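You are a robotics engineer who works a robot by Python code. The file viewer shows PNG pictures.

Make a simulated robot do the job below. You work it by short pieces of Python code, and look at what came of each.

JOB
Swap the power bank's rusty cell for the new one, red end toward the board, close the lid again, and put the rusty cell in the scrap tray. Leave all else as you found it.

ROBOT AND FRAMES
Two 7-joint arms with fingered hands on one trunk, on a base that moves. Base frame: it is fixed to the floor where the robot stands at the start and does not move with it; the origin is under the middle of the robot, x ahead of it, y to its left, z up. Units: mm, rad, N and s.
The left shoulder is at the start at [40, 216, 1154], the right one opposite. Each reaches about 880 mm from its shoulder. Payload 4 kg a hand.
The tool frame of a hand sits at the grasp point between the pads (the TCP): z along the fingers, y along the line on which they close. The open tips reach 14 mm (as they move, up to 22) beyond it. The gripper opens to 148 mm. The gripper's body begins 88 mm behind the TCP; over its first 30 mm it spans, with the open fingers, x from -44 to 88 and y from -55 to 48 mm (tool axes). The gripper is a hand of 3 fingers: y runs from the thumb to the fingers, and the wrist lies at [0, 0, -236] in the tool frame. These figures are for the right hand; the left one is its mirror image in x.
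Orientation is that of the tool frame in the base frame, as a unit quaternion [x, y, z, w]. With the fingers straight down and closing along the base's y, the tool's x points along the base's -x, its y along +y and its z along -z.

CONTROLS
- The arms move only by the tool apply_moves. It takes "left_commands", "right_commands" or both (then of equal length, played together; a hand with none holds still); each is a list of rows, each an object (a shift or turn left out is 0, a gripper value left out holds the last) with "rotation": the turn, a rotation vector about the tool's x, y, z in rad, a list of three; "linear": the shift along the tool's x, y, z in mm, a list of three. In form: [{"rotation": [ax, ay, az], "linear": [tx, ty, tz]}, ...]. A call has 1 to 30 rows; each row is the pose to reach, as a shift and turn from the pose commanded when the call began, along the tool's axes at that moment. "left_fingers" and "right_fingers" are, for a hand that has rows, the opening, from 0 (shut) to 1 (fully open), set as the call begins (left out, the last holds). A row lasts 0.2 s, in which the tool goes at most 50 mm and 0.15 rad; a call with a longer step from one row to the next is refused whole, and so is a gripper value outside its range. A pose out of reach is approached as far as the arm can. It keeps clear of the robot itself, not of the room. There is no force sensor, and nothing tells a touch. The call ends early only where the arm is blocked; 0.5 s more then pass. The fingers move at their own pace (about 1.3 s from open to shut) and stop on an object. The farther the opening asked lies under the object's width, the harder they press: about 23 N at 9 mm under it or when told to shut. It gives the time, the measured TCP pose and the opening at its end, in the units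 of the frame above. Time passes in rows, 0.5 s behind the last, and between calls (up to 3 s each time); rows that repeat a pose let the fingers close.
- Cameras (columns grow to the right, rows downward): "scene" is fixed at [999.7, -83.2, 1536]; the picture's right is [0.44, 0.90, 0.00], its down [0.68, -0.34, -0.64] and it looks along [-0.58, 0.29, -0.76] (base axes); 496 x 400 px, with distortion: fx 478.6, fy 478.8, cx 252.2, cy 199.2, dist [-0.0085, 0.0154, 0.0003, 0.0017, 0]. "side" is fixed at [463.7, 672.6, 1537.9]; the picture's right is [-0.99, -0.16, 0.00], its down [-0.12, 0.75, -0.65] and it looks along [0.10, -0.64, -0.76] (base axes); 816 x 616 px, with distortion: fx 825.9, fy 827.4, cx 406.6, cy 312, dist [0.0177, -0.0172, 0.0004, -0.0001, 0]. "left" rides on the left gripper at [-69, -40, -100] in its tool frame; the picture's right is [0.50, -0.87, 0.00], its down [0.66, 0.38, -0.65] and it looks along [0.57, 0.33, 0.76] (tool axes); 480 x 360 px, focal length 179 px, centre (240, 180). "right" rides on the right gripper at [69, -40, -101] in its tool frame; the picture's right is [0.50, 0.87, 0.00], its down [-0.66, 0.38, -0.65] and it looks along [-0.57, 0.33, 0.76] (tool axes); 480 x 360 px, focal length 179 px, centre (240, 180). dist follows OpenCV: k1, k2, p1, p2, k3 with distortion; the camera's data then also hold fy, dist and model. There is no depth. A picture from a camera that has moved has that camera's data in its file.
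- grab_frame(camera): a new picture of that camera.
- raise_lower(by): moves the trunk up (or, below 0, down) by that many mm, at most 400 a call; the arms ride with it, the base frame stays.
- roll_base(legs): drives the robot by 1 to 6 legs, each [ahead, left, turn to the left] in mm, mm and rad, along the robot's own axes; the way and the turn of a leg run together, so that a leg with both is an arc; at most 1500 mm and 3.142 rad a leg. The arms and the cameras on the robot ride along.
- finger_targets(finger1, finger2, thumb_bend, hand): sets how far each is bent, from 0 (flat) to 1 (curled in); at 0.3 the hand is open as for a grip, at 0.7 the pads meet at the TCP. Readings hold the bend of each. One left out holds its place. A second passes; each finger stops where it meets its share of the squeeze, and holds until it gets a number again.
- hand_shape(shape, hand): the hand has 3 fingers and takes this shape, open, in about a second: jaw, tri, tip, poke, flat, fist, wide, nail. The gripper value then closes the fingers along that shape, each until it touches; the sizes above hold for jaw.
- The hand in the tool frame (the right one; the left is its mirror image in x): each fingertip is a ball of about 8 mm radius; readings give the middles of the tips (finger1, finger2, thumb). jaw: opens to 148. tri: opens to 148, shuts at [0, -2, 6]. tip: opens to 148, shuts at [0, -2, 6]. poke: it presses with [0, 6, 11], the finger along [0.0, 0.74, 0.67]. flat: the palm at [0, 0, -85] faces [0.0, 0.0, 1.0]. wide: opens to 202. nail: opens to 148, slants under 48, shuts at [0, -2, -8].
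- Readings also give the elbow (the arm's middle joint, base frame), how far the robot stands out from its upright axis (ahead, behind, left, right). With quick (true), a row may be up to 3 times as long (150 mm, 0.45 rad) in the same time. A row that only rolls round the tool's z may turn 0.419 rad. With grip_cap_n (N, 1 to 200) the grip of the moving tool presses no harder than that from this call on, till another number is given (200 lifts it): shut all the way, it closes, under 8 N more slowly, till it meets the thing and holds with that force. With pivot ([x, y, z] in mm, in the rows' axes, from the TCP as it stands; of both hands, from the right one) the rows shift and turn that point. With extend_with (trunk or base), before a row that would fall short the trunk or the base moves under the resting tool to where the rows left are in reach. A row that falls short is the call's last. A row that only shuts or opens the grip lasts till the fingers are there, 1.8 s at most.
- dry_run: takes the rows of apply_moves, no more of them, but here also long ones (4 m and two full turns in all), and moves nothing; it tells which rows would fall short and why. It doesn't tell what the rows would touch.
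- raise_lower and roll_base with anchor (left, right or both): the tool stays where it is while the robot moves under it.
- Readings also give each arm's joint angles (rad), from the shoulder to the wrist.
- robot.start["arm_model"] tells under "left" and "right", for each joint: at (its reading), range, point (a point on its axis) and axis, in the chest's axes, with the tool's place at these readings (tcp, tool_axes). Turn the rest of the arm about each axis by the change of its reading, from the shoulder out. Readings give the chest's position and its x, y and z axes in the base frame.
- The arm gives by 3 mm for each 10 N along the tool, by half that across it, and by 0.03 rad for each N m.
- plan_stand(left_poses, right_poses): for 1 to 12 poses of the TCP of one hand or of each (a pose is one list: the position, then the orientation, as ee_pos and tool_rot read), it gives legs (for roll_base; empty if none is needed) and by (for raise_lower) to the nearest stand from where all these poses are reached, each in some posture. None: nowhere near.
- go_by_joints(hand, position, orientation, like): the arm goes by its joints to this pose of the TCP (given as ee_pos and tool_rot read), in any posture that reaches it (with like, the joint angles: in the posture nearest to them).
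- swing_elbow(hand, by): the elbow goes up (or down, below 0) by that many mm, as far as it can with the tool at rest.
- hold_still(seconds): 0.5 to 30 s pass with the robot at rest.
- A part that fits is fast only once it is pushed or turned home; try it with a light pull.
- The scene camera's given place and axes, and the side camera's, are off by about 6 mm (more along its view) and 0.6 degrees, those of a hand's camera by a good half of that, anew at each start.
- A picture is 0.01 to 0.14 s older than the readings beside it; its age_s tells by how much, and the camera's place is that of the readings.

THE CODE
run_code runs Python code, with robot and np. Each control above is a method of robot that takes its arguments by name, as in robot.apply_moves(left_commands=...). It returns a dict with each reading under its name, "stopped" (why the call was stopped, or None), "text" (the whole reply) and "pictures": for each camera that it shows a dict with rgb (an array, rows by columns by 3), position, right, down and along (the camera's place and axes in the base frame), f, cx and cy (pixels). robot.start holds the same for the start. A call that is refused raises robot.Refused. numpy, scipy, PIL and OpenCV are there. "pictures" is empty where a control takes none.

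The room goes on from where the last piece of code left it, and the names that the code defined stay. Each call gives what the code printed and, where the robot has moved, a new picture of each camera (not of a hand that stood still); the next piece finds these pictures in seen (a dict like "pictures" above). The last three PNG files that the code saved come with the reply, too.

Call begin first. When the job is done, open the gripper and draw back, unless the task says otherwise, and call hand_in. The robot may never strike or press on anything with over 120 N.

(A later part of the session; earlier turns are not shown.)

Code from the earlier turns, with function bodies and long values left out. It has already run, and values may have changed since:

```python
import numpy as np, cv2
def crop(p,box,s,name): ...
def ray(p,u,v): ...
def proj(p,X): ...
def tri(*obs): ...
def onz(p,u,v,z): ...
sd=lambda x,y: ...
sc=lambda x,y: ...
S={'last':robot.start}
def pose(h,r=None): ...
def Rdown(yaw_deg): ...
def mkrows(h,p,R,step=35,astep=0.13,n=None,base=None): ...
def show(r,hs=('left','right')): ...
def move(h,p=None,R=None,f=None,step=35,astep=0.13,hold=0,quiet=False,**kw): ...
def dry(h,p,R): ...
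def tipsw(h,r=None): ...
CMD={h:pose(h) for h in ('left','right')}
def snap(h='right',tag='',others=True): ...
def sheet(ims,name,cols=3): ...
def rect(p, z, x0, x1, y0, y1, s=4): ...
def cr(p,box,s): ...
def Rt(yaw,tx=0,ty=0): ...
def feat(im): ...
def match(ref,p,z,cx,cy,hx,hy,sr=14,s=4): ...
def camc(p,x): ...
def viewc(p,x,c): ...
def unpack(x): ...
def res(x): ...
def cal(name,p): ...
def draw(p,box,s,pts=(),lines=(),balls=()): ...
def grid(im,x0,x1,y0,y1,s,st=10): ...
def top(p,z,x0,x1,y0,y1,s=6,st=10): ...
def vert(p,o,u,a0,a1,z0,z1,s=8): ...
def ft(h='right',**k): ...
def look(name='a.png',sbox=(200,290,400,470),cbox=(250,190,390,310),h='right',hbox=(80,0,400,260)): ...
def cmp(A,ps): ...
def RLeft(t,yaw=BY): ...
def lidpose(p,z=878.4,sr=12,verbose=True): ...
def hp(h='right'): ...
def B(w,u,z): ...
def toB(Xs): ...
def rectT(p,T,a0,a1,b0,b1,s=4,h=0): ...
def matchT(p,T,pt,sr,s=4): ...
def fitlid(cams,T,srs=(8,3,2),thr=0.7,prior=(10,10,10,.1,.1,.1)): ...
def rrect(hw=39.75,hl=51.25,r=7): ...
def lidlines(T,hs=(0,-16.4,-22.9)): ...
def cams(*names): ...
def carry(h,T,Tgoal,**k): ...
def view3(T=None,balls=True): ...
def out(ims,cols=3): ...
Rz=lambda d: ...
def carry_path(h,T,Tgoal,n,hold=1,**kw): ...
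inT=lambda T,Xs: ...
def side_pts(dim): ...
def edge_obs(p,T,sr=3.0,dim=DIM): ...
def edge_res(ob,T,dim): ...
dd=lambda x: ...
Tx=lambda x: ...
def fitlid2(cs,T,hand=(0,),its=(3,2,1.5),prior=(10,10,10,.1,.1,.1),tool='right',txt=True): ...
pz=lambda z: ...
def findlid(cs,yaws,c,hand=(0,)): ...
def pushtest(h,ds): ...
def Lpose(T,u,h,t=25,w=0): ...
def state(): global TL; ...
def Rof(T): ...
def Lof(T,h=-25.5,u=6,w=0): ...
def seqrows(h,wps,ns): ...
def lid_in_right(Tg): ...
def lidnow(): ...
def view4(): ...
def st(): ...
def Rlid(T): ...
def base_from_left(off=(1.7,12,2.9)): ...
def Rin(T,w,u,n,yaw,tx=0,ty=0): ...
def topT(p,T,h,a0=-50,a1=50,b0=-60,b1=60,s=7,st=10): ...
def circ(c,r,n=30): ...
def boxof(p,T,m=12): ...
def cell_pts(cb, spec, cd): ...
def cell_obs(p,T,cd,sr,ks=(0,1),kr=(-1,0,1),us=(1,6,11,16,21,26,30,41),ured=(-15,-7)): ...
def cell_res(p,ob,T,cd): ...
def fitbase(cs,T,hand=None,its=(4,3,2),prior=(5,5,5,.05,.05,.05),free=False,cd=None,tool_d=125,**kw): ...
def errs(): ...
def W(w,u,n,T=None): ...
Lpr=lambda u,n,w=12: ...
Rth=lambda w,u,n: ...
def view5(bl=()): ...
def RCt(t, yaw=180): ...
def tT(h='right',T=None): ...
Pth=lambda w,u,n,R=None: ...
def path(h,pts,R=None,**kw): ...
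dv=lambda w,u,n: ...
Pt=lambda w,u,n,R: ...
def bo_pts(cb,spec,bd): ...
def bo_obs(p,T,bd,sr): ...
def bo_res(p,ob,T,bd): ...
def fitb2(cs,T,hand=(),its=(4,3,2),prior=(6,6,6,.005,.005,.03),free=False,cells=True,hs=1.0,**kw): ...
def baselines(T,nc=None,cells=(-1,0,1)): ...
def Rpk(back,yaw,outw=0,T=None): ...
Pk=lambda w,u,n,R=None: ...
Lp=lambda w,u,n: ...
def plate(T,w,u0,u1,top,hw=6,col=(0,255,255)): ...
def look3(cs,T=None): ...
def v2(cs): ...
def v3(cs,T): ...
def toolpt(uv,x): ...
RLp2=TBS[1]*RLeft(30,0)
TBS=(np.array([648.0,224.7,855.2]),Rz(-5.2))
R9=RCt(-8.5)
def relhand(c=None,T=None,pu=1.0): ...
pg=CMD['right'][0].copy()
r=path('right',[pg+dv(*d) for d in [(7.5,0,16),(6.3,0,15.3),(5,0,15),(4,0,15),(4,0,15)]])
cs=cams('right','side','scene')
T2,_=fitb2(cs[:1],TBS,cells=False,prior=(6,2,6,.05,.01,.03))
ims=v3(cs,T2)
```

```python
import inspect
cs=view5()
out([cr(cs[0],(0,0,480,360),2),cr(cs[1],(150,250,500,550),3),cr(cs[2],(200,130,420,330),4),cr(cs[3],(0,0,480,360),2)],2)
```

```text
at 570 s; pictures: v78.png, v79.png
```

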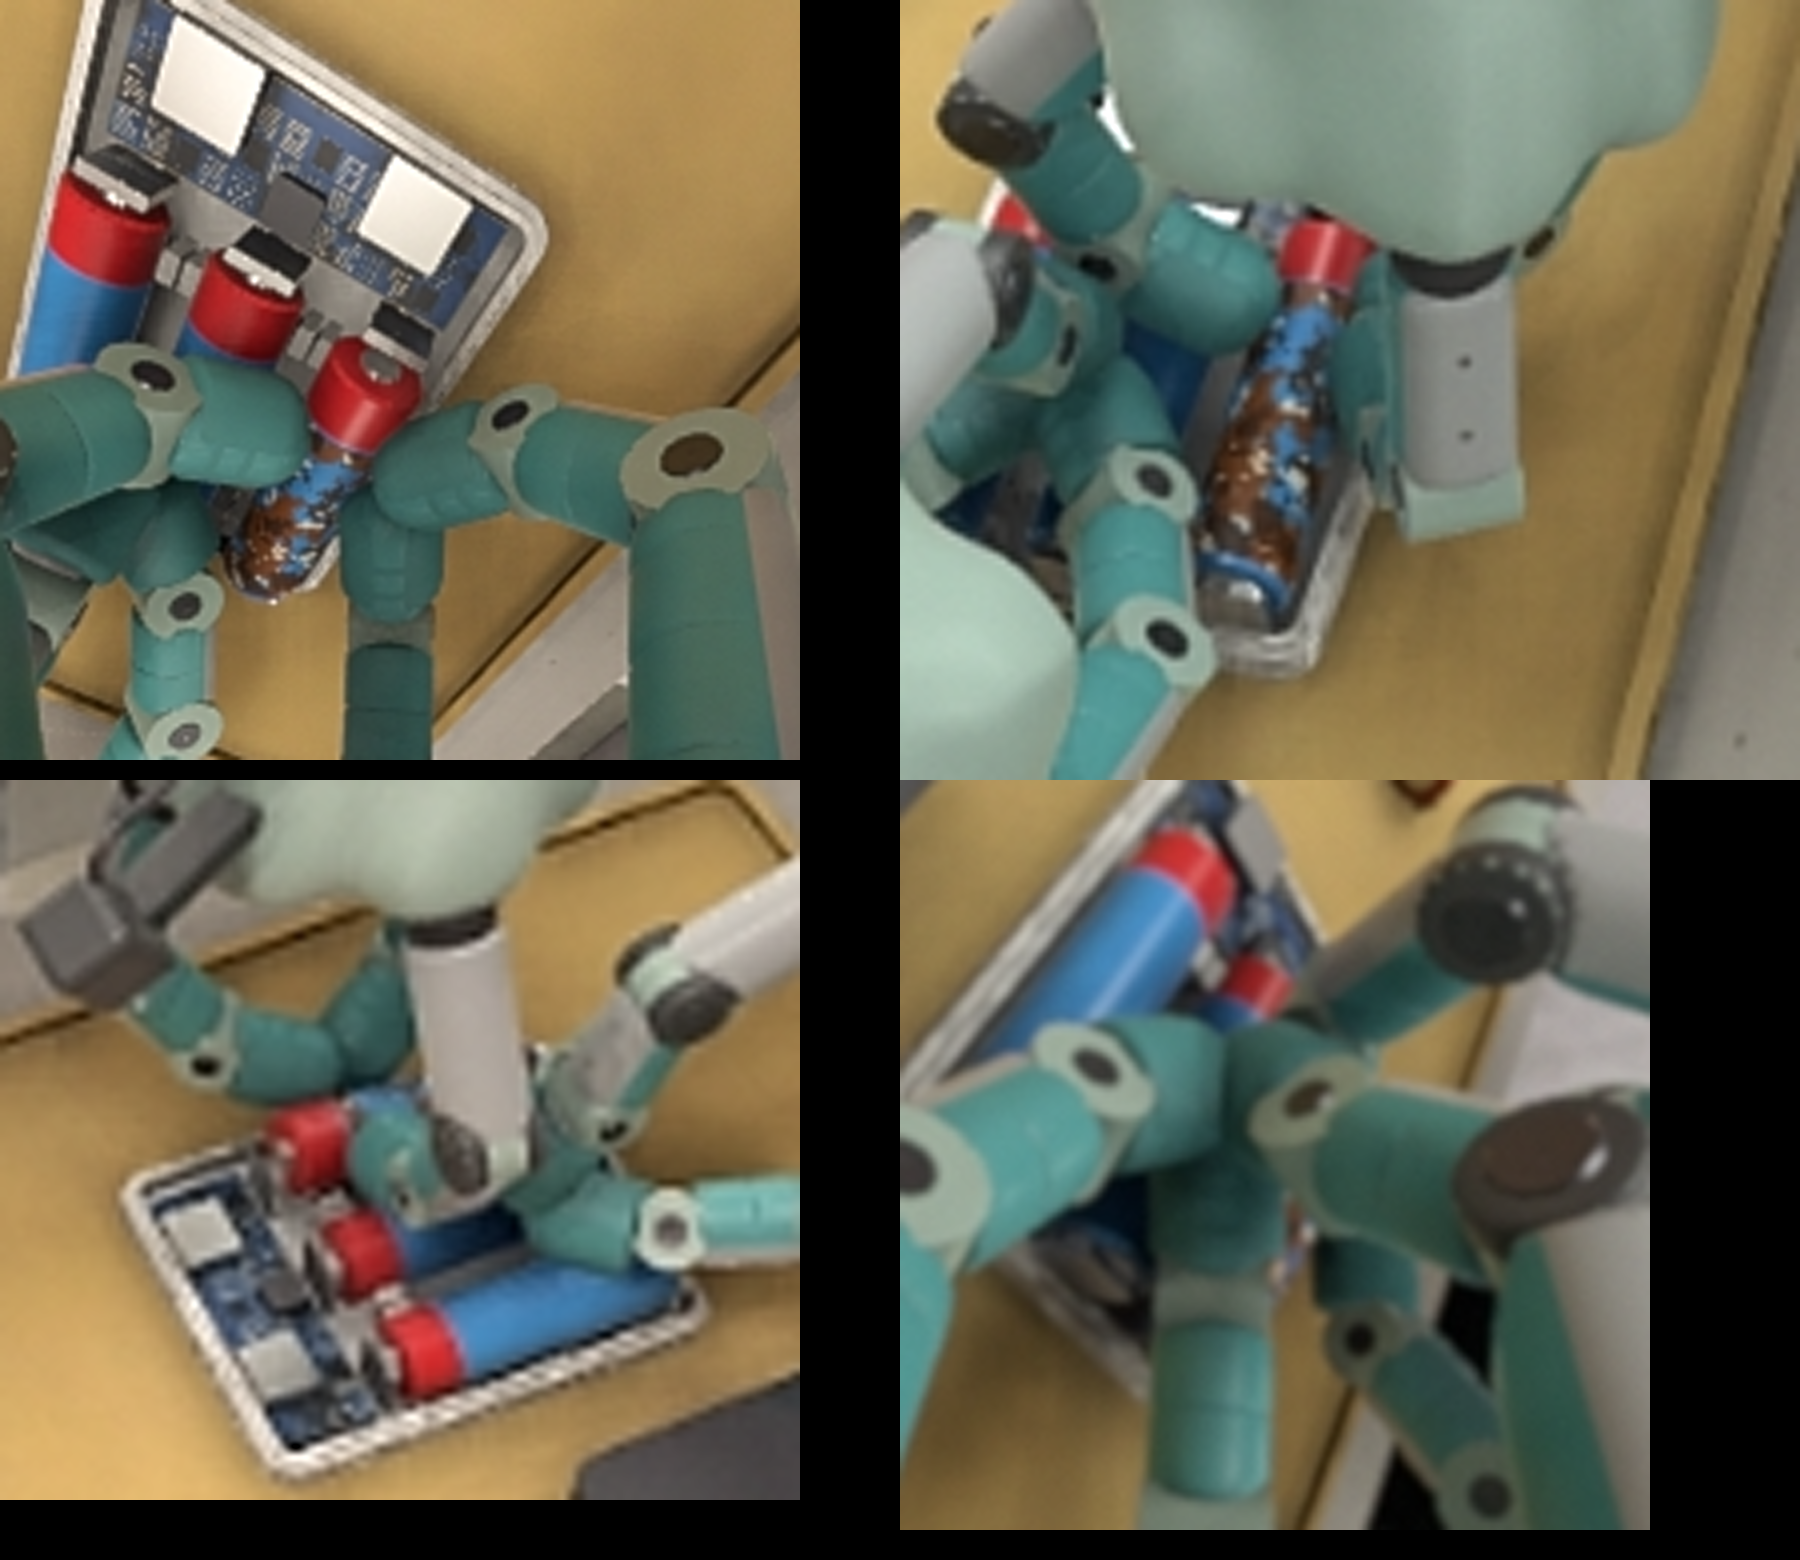

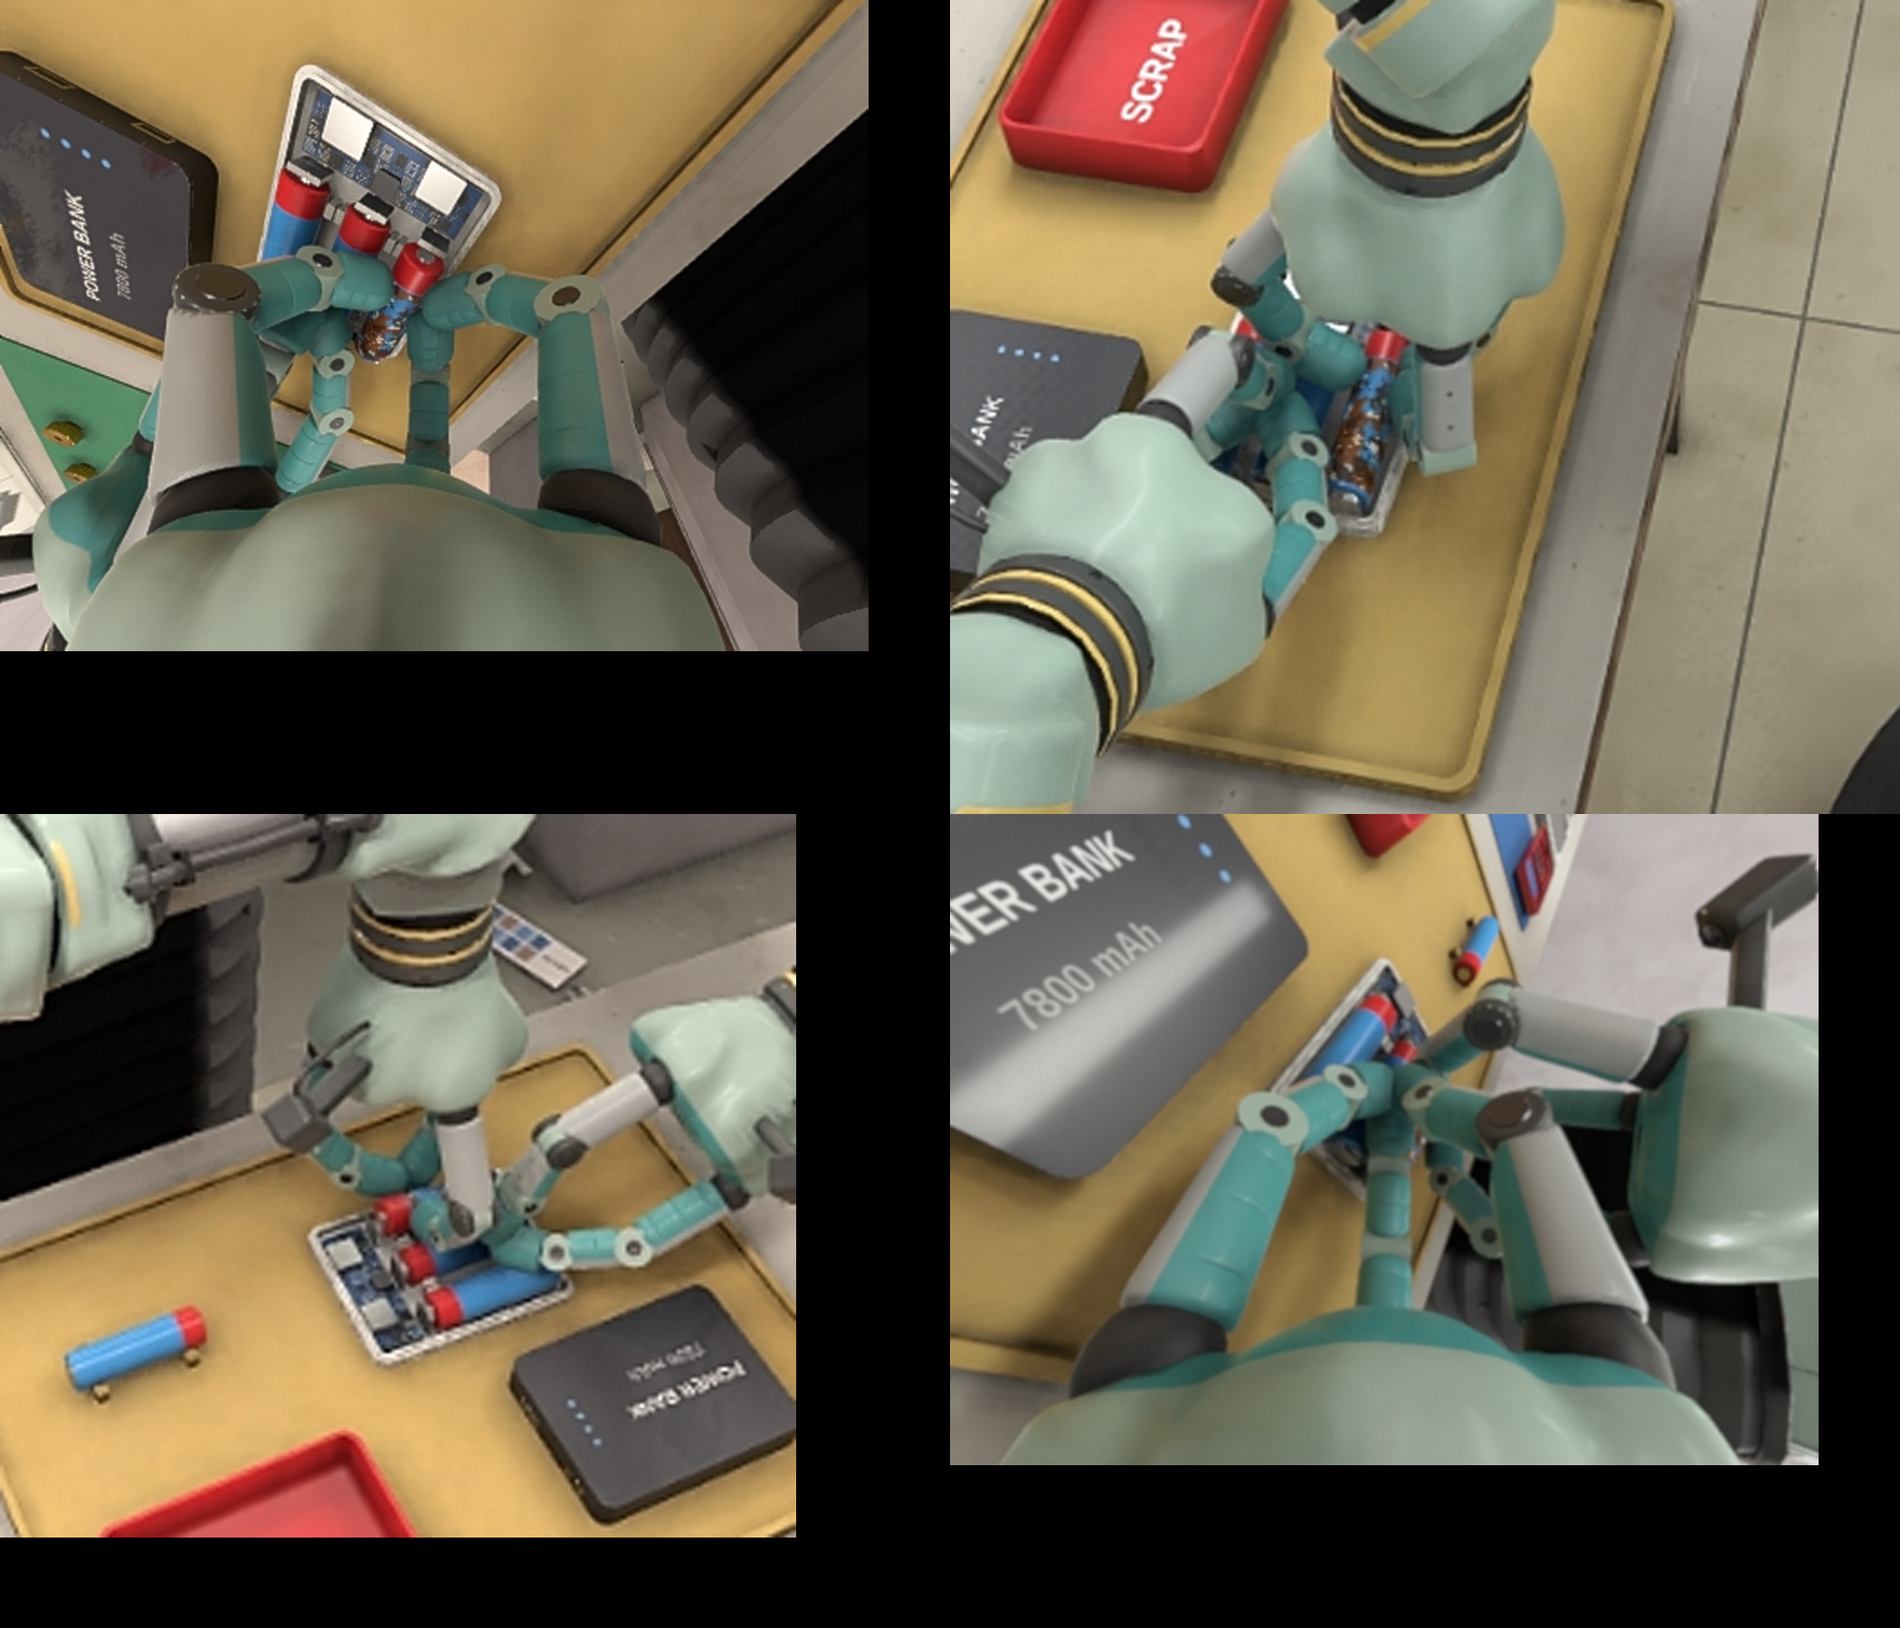

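```python
def err(h):
    p,R=pose(h); return np.round(TBS[1].inv().apply(p-CMD[h][0]),1)
move('left',Lp(8.5,25,13.5),quiet=True)
print('L',err('left'),'R',err('right'),S['last']['right_grip_width'])
move('right',pg+dv(7,0,17),quiet=True)
print('L',err('left'),'R',err('right'),S['last']['right_grip_width'],S['last']['right_fingertips'])
cs=view5()
```

```text
L [ 1.8  1.4 10.5] R [ 0.  -1.4 -3.5] 6.8
L [ 1.6  1.4 10.2] R [1.8 0.5 0. ] 2.9 [[5.5, -1.0, -8.4], [-4.6, -1.7, -9.1], [0.2, -11.6, -10.7]]
at 572 s; pictures: scene, right, side, v80.png
```

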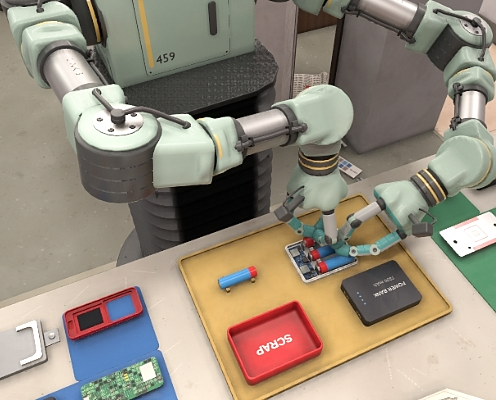

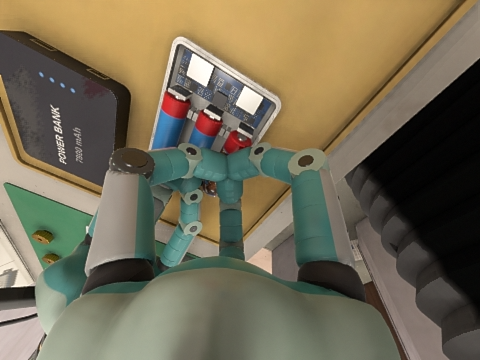

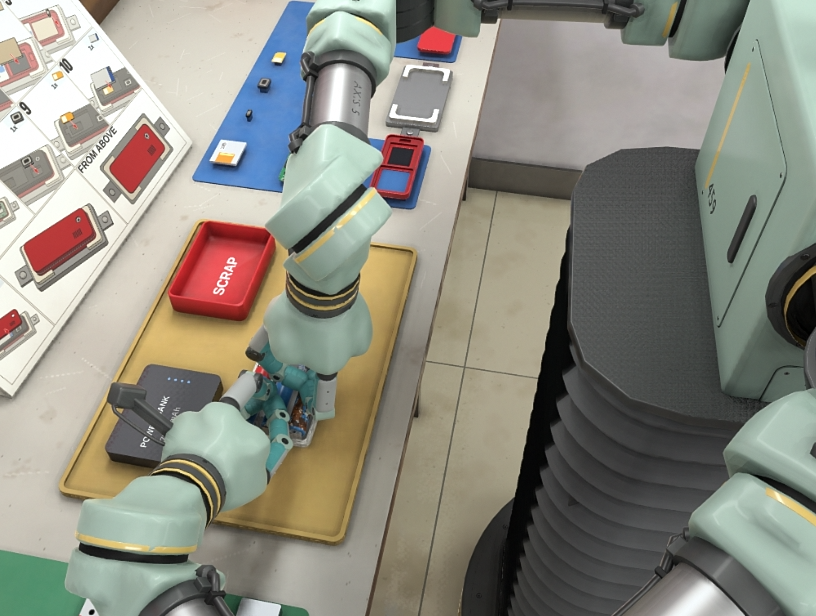

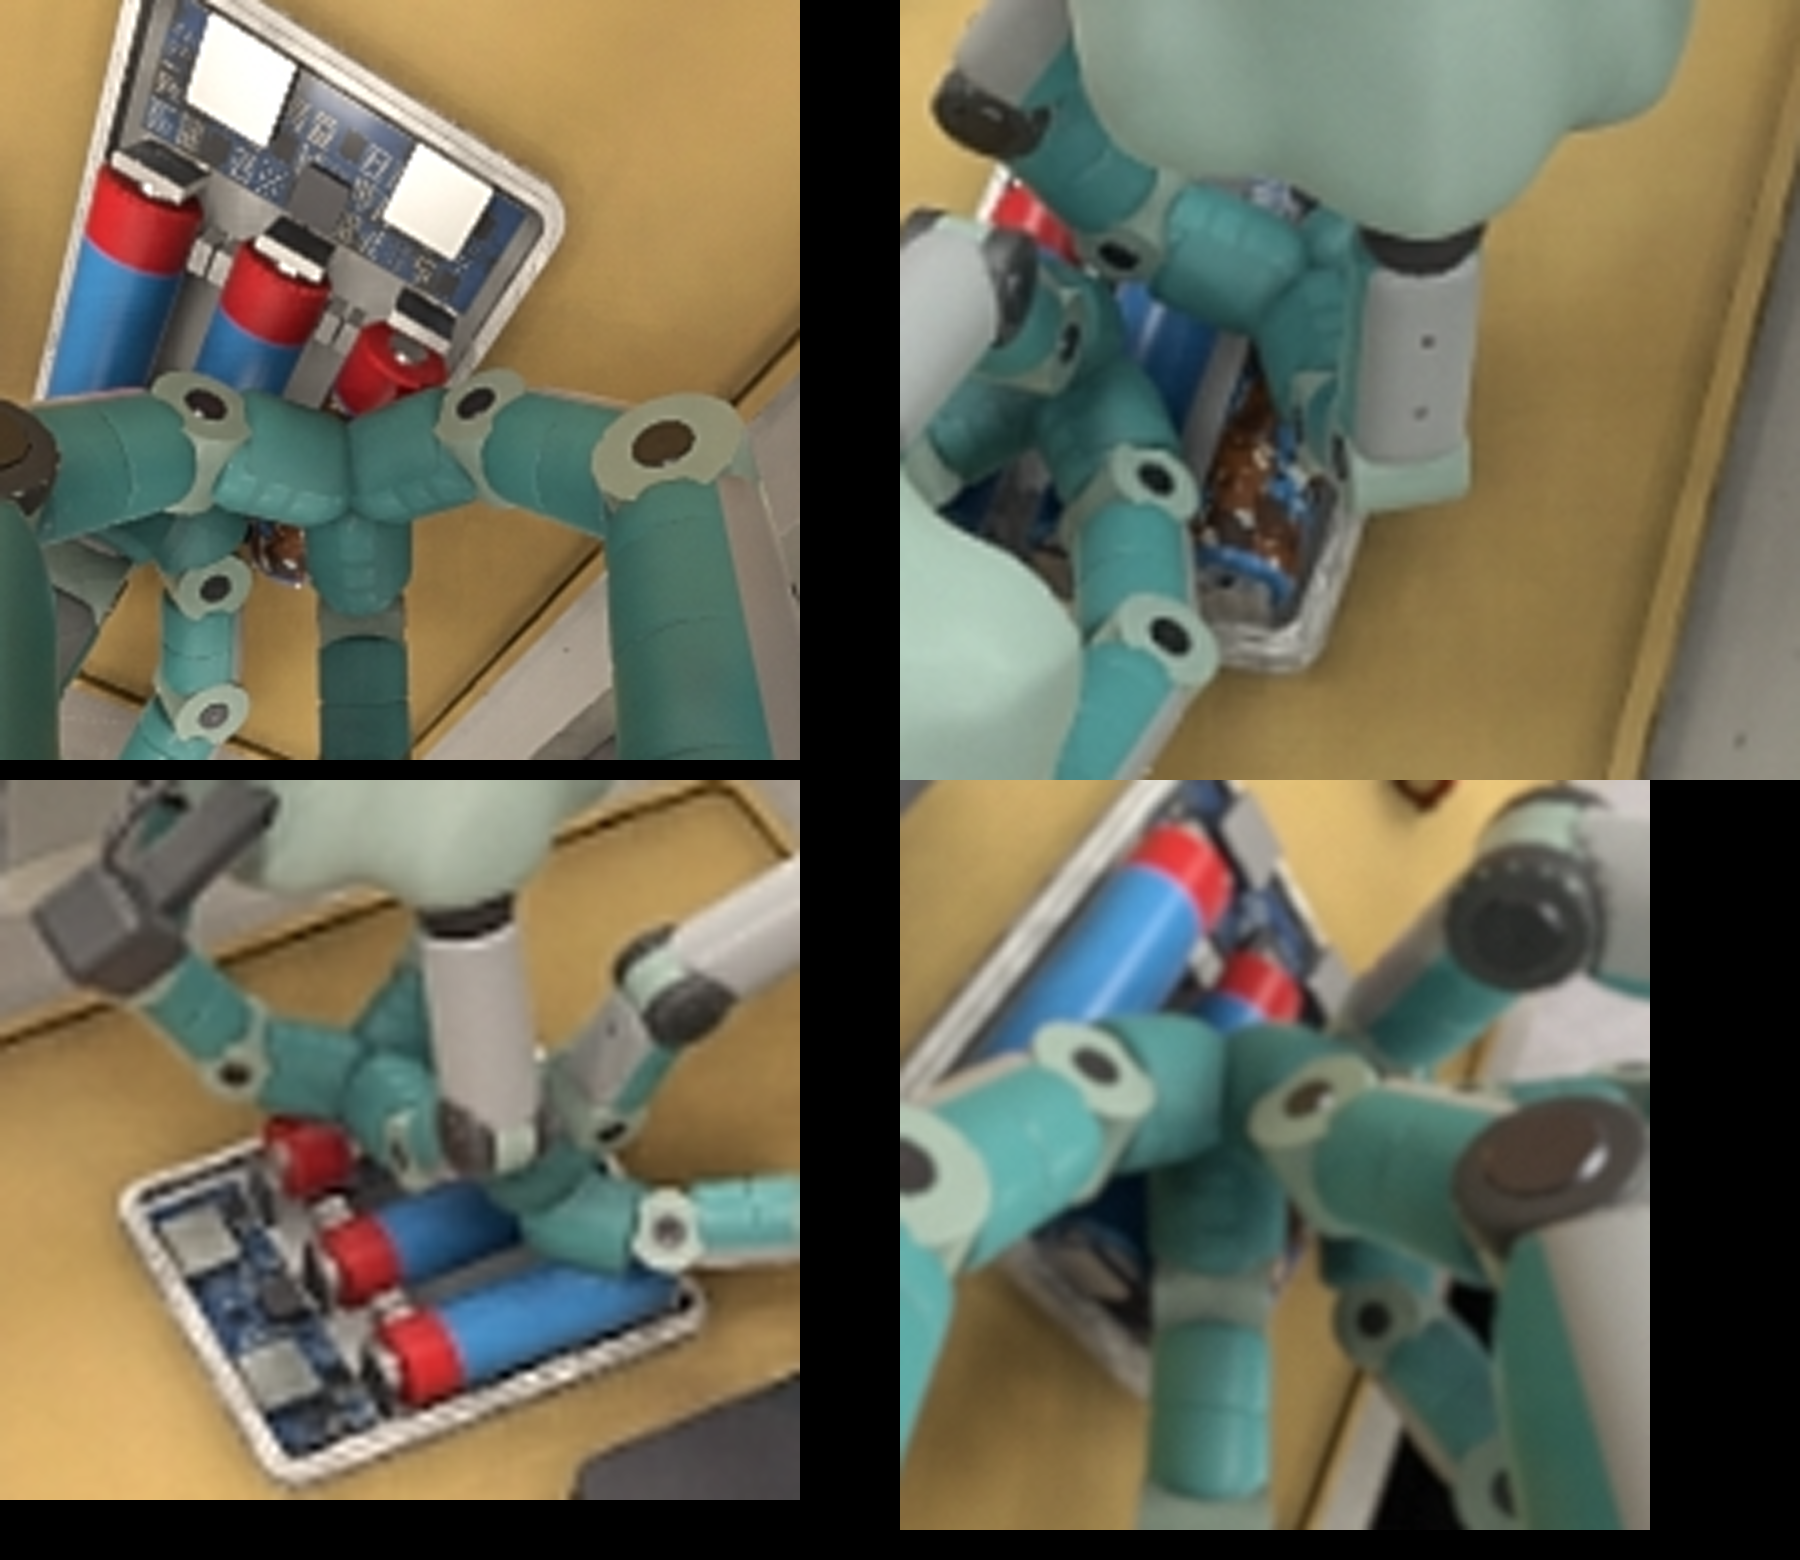

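```python
move('right',pg+dv(7,-10,40),quiet=True)
print('L',err('left'),'R',err('right'))
cs=cams('right','side','scene','left')
out([cr(cs[0],(170,70,300,200),7),cr(cs[1],(260,345,350,455),8),cr(cs[2],(280,215,360,285),11),cr(cs[3],(180,90,330,240),5)],2)
```

```text
L [ 1.6  1.4 10.2] R [ 0.6 -1.   1. ]
at 572 s; pictures: scene, right, side, v81.png
```

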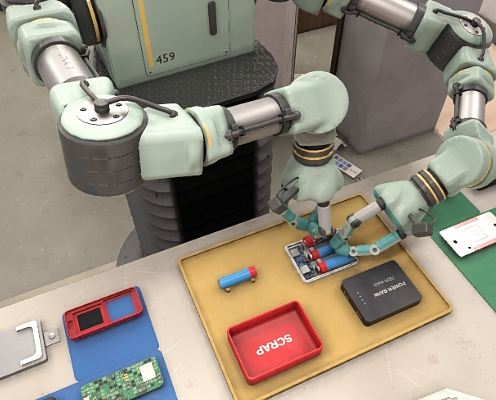

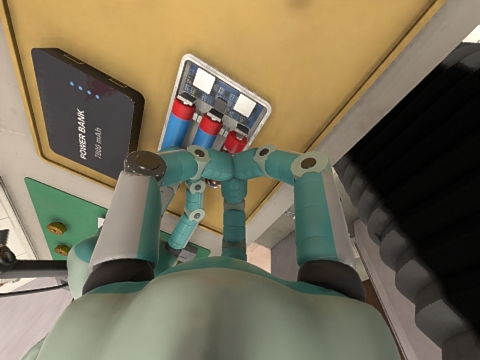

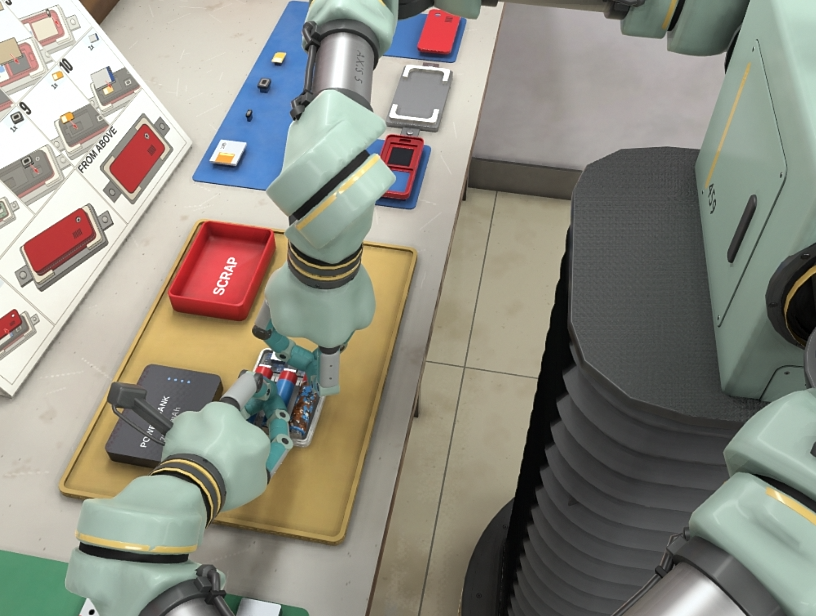

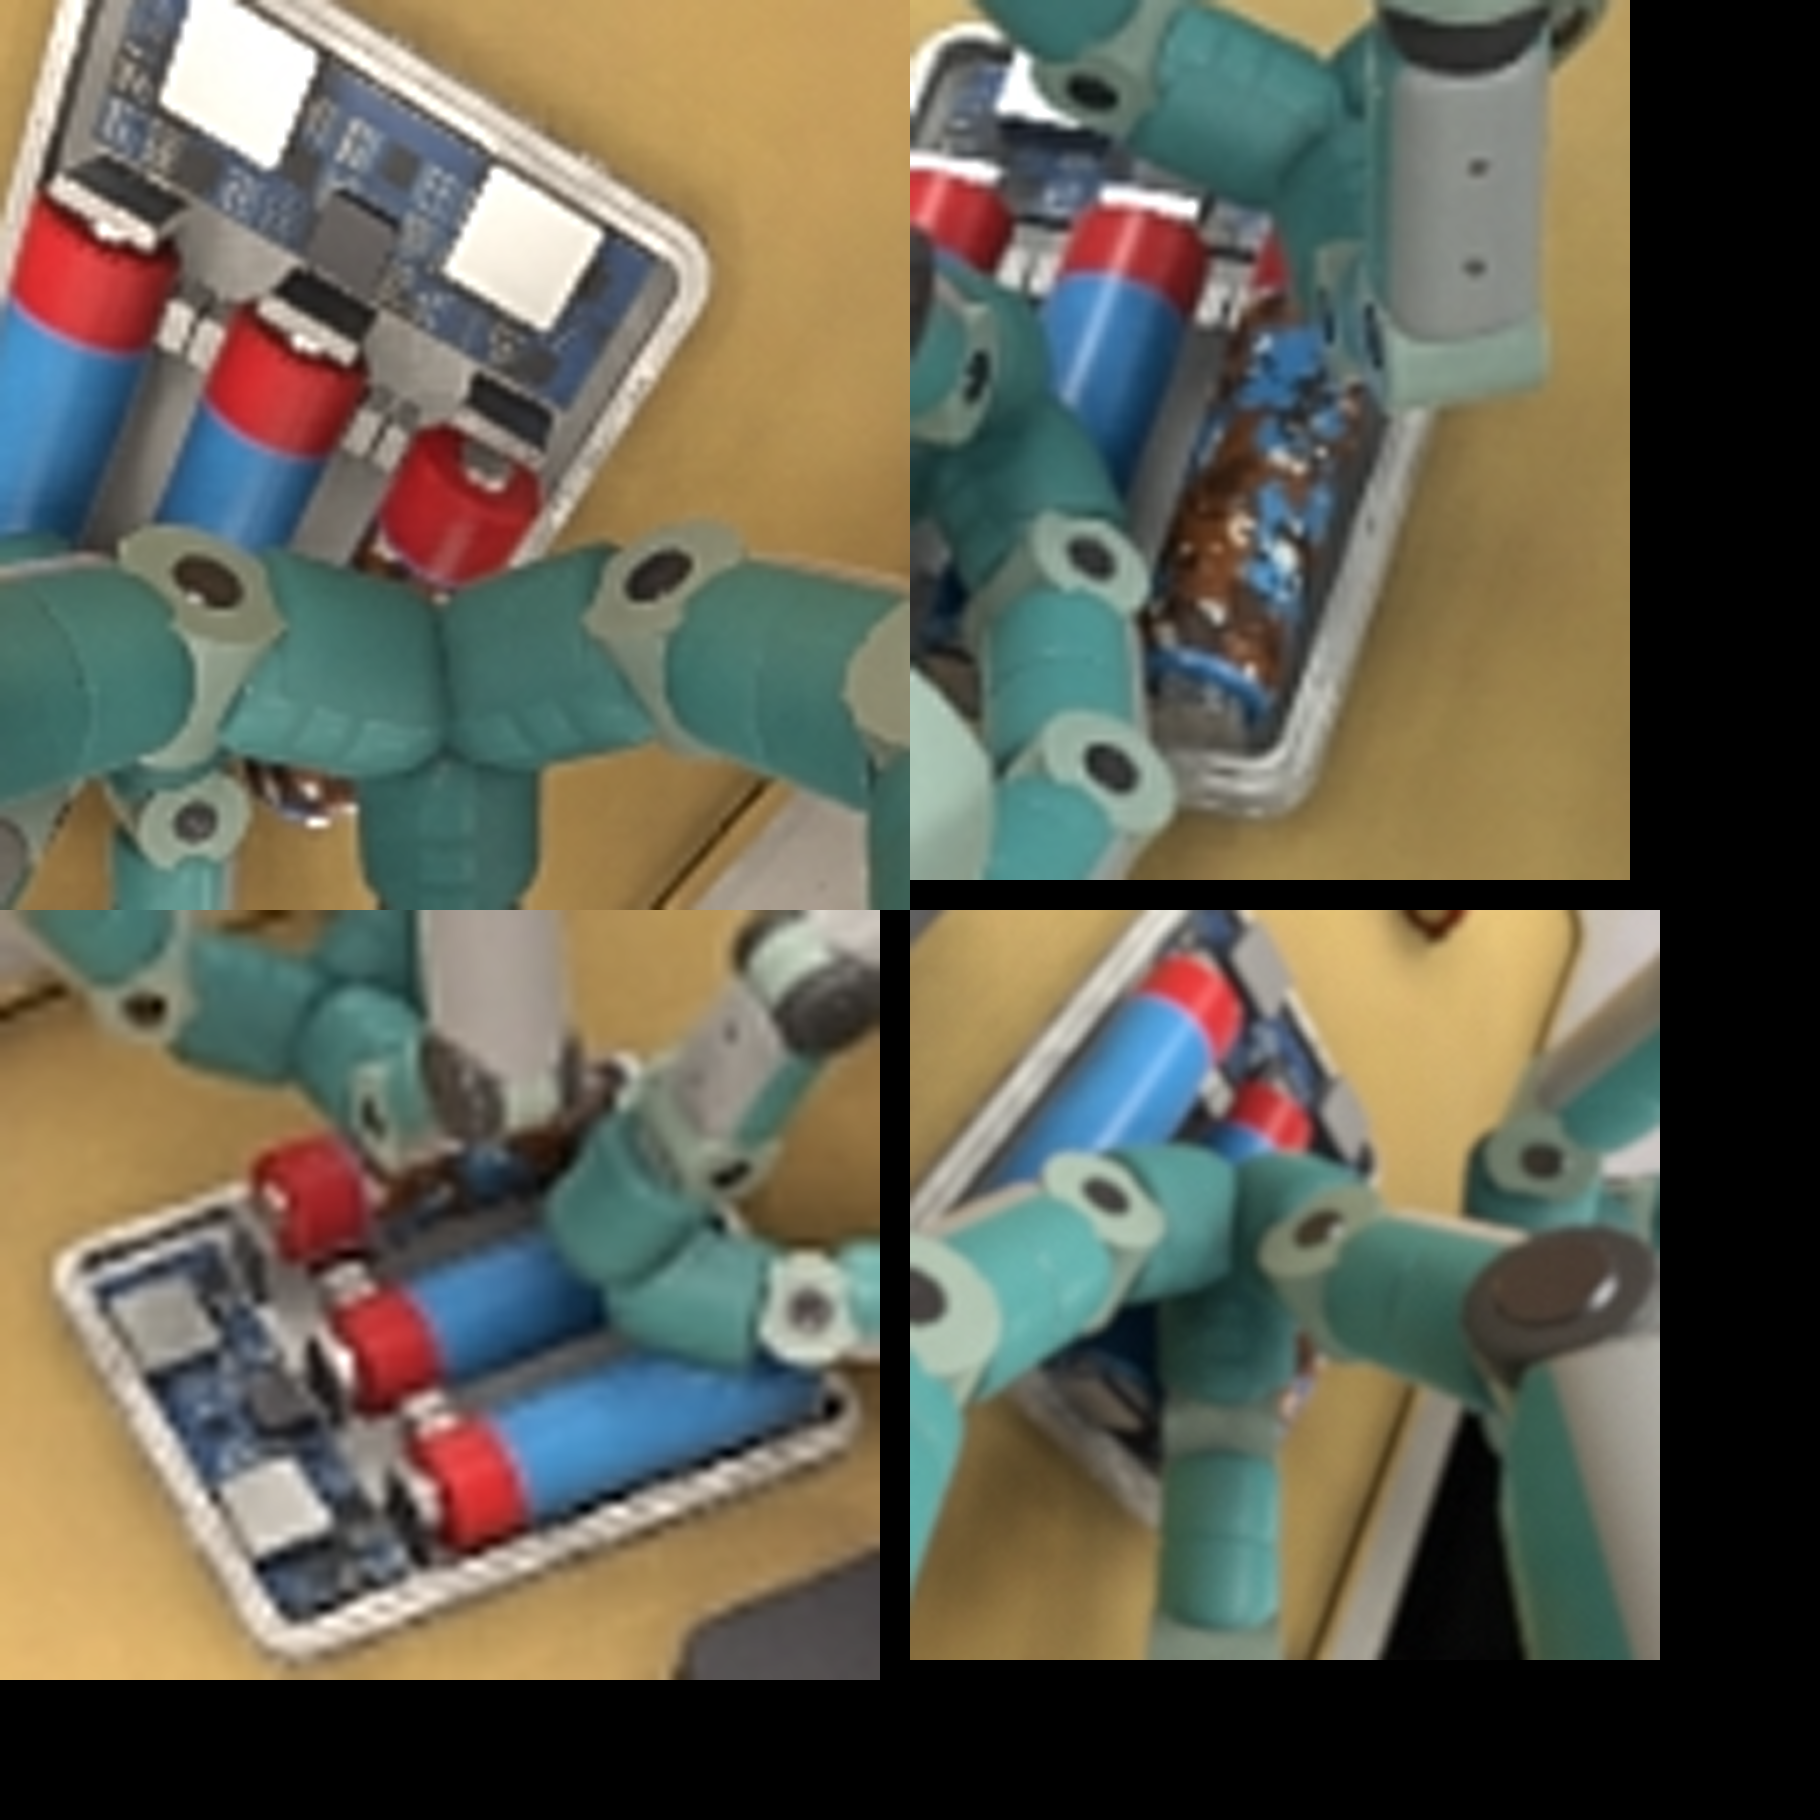

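```python
move('right',Pt(-12,-6,45,R9),f=0.22,hold=3,quiet=True)
print(S['last']['right_grip_width'],S['last']['right_fingertips'])
cs=cams('right','side','scene')
T,c=relhand(cs[0],TBS,pu=3)
print(T[0],T[1].as_euler('xyz',degrees=True))
out([draw(cs[0],(170,70,300,200),7,lines=baselines(T)),cr(cs[0],(170,70,300,200),7),cr(cs[1],(260,345,350,455),8),cr(cs[2],(280,215,360,285),11)],2)
```

```text
31.3 [[21.1, 12.8, -8.1], [-20.9, 12.2, -8.3], [0.4, -23.6, -7.8]]
base [652.535 222.419 854.784] rpy [-0.034 -0.004 -3.381] n [0] [36] med 0.15  hand []
  tcp [-39.6  -3.   34.8] tips [[-54.2, -23.6, 41.0], [-52.1, 18.4, 41.2], [-17.5, -4.2, 46.0]] [[21.1, 12.8, -8.1], [-20.9, 12.2, -8.3], [0.4, -23.6, -7.8]]
[652.535 222.419 854.784] [-0.034 -0.004 -3.381]
at 573 s; pictures: scene, right, side, v82.png
```

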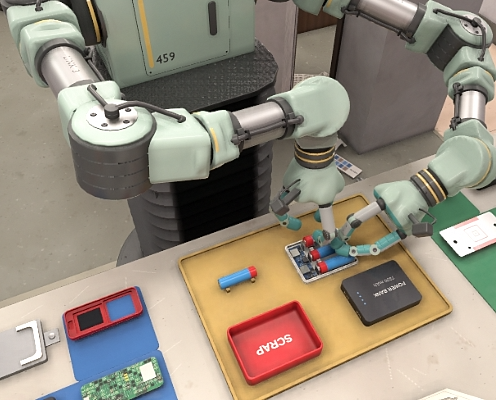

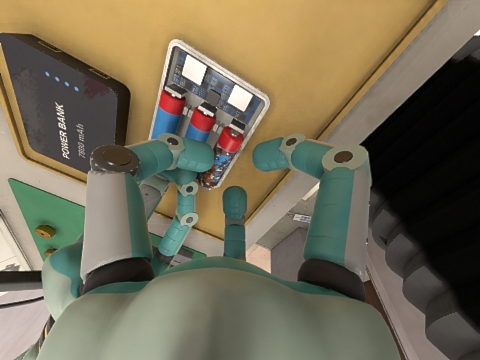

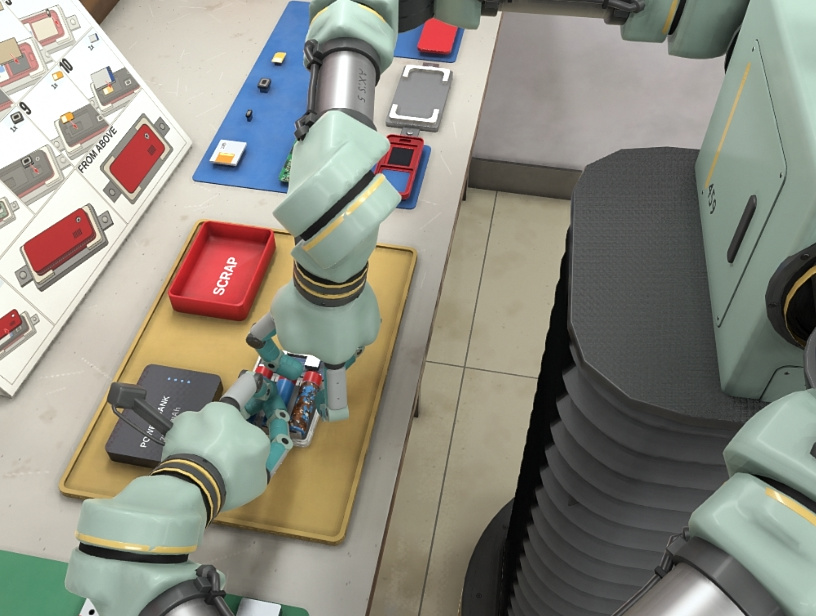

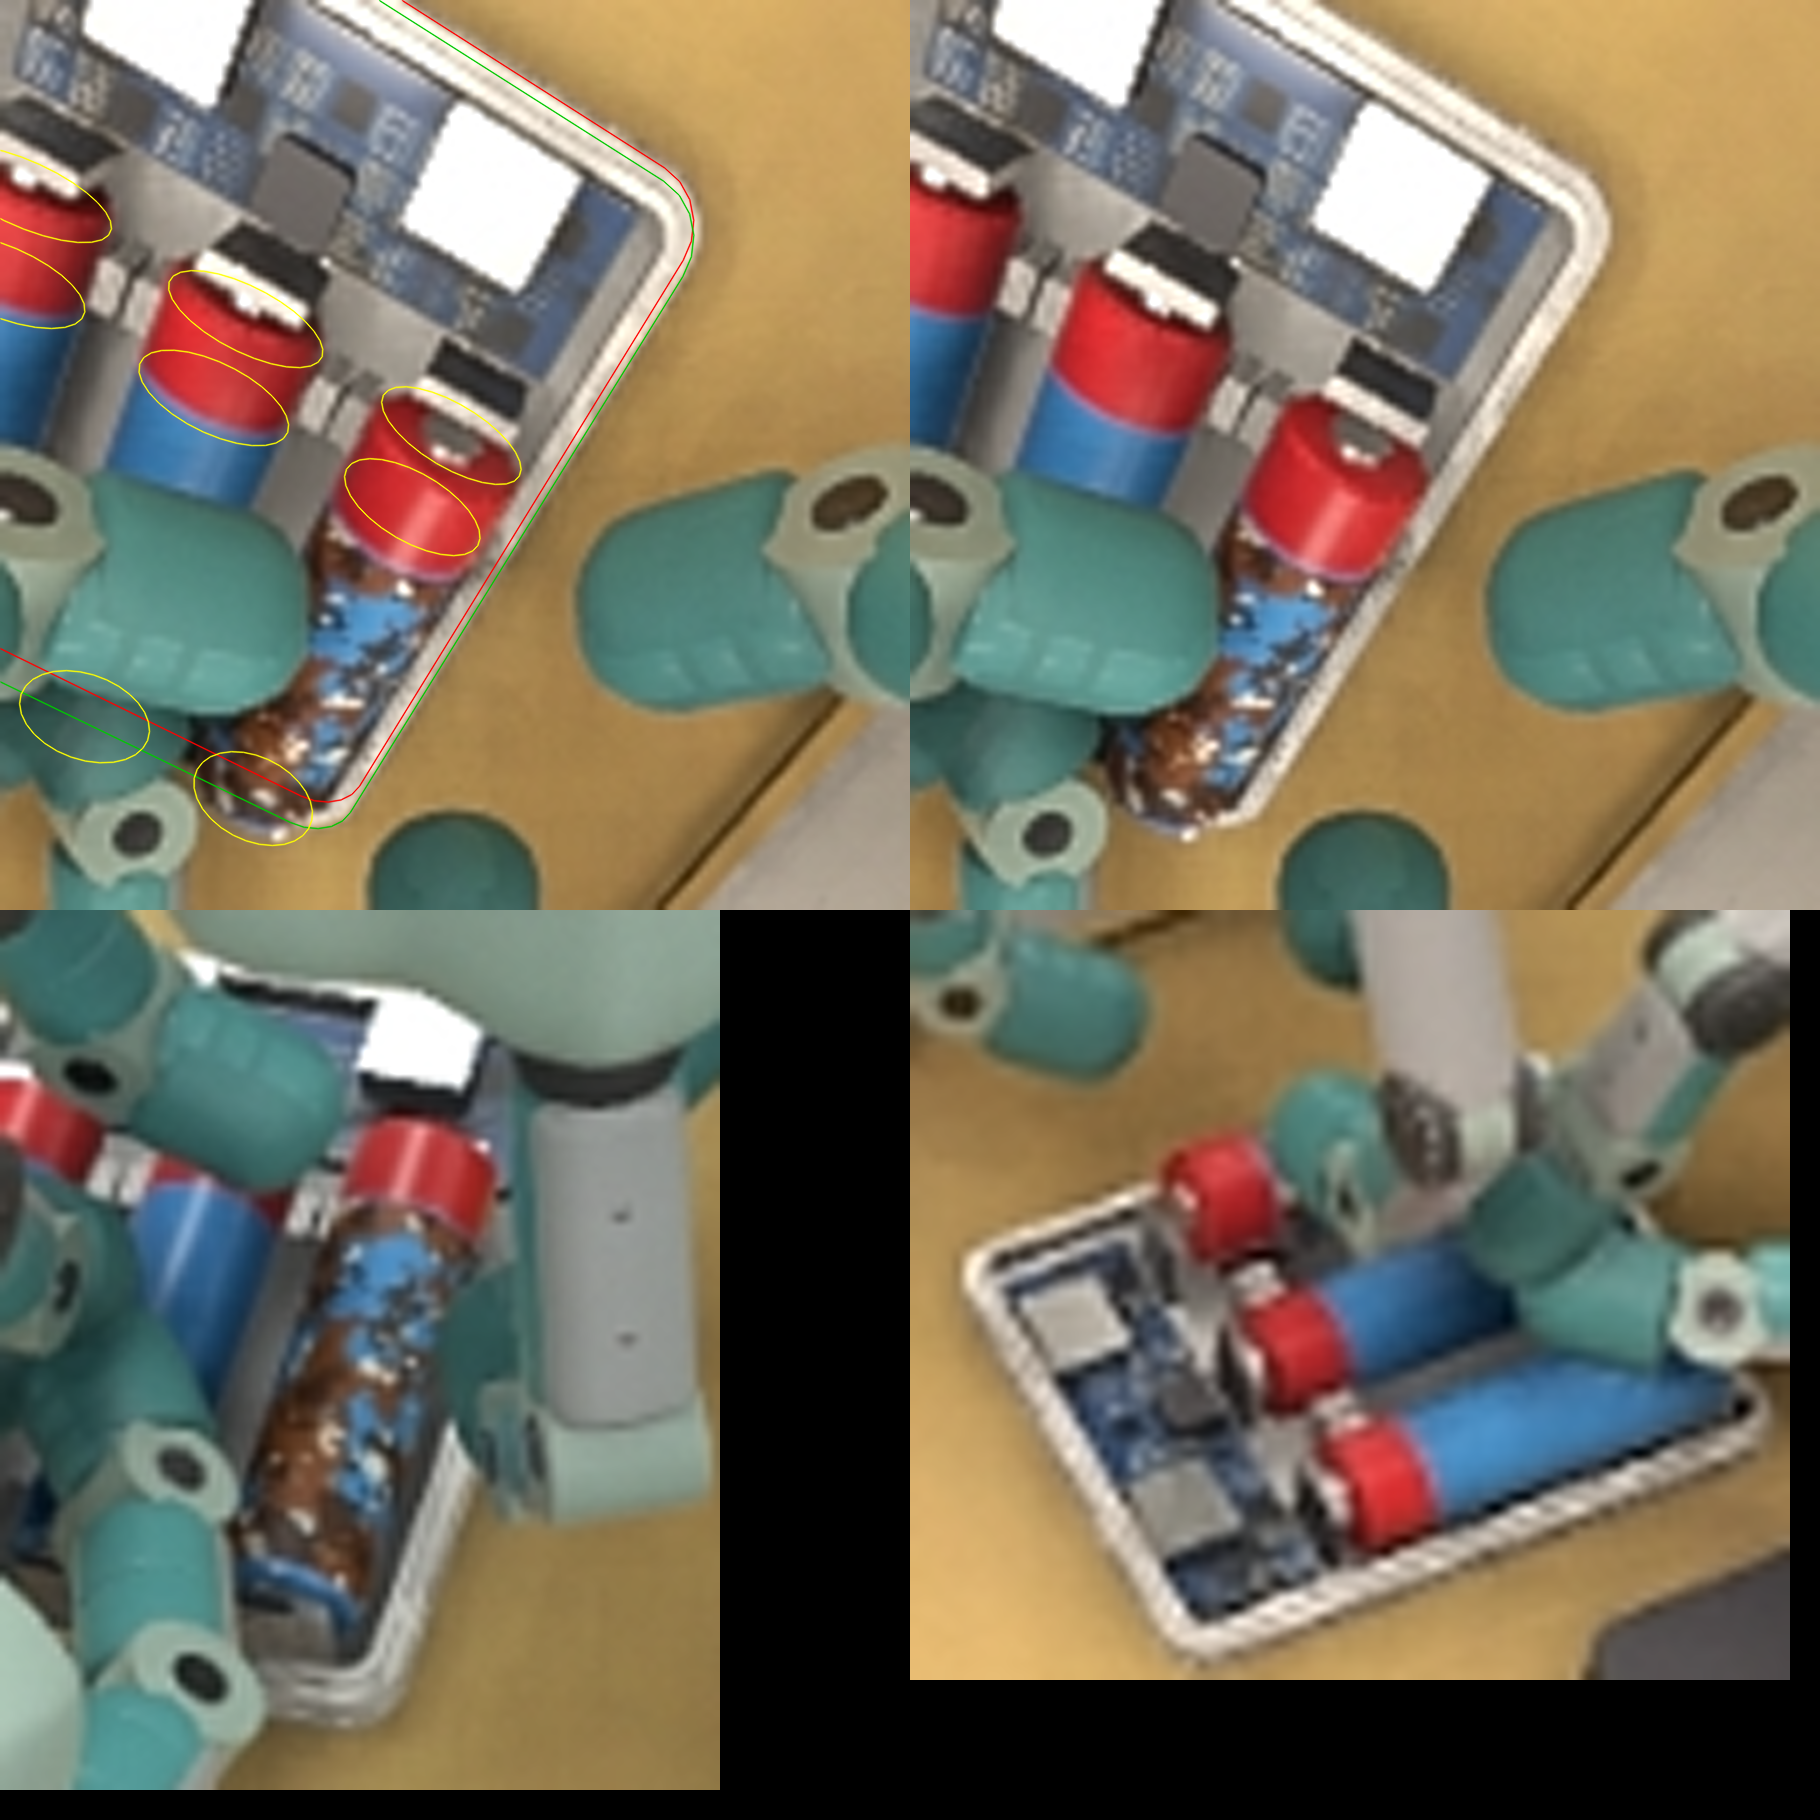

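```python
T1,c1=fitb2(cs,T,hand=(0,),cells=False)
T2,c2=fitb2(cs[1:],T,cells=False)
def celll(T,rise,w=-26,col=(255,255,0),du=0):
    a=np.array([w,45.5+du,12.]); b=np.array([w,-18.3+du,12+rise]); d=(b-a)/np.linalg.norm(b-a)
    e1=np.array([1.,0,0]); e2=np.cross(d,e1); t=np.linspace(0,2*np.pi,40)[:,None]
    L=[]
    for s_,r in((0,9),(53.1,9),(63.8,9),(65.5,3.5)):
        L.append((T[0]+T[1].apply(a+s_*d+r*(np.cos(t)*e1+np.sin(t)*e2)),col))
    return L
ims=[]
for rise in(4,7):
    L=celll(T1,rise)+celll(T1,0,0,(0,255,0))
    ims+=[draw(c1[0],(190,95,260,165),9,lines=L),draw(c1[1],(275,355,335,415),10,lines=L),draw(c1[2],(292,228,332,268),15,lines=L)]
out(ims,3)
```

```text
base [650.564 223.014 857.204] rpy [ 0.029 -0.257 -3.42 ] n [0, 0, 0] [37, 6, 32] med 0.18  hand [[-2.0, 0.6, 2.5]]
base [650.683 222.977 857.587] rpy [ 0.356 -0.158 -3.656] n [0, 0] [5, 31] med 0.3  hand []
at 573 s; pictures: v83.png
```

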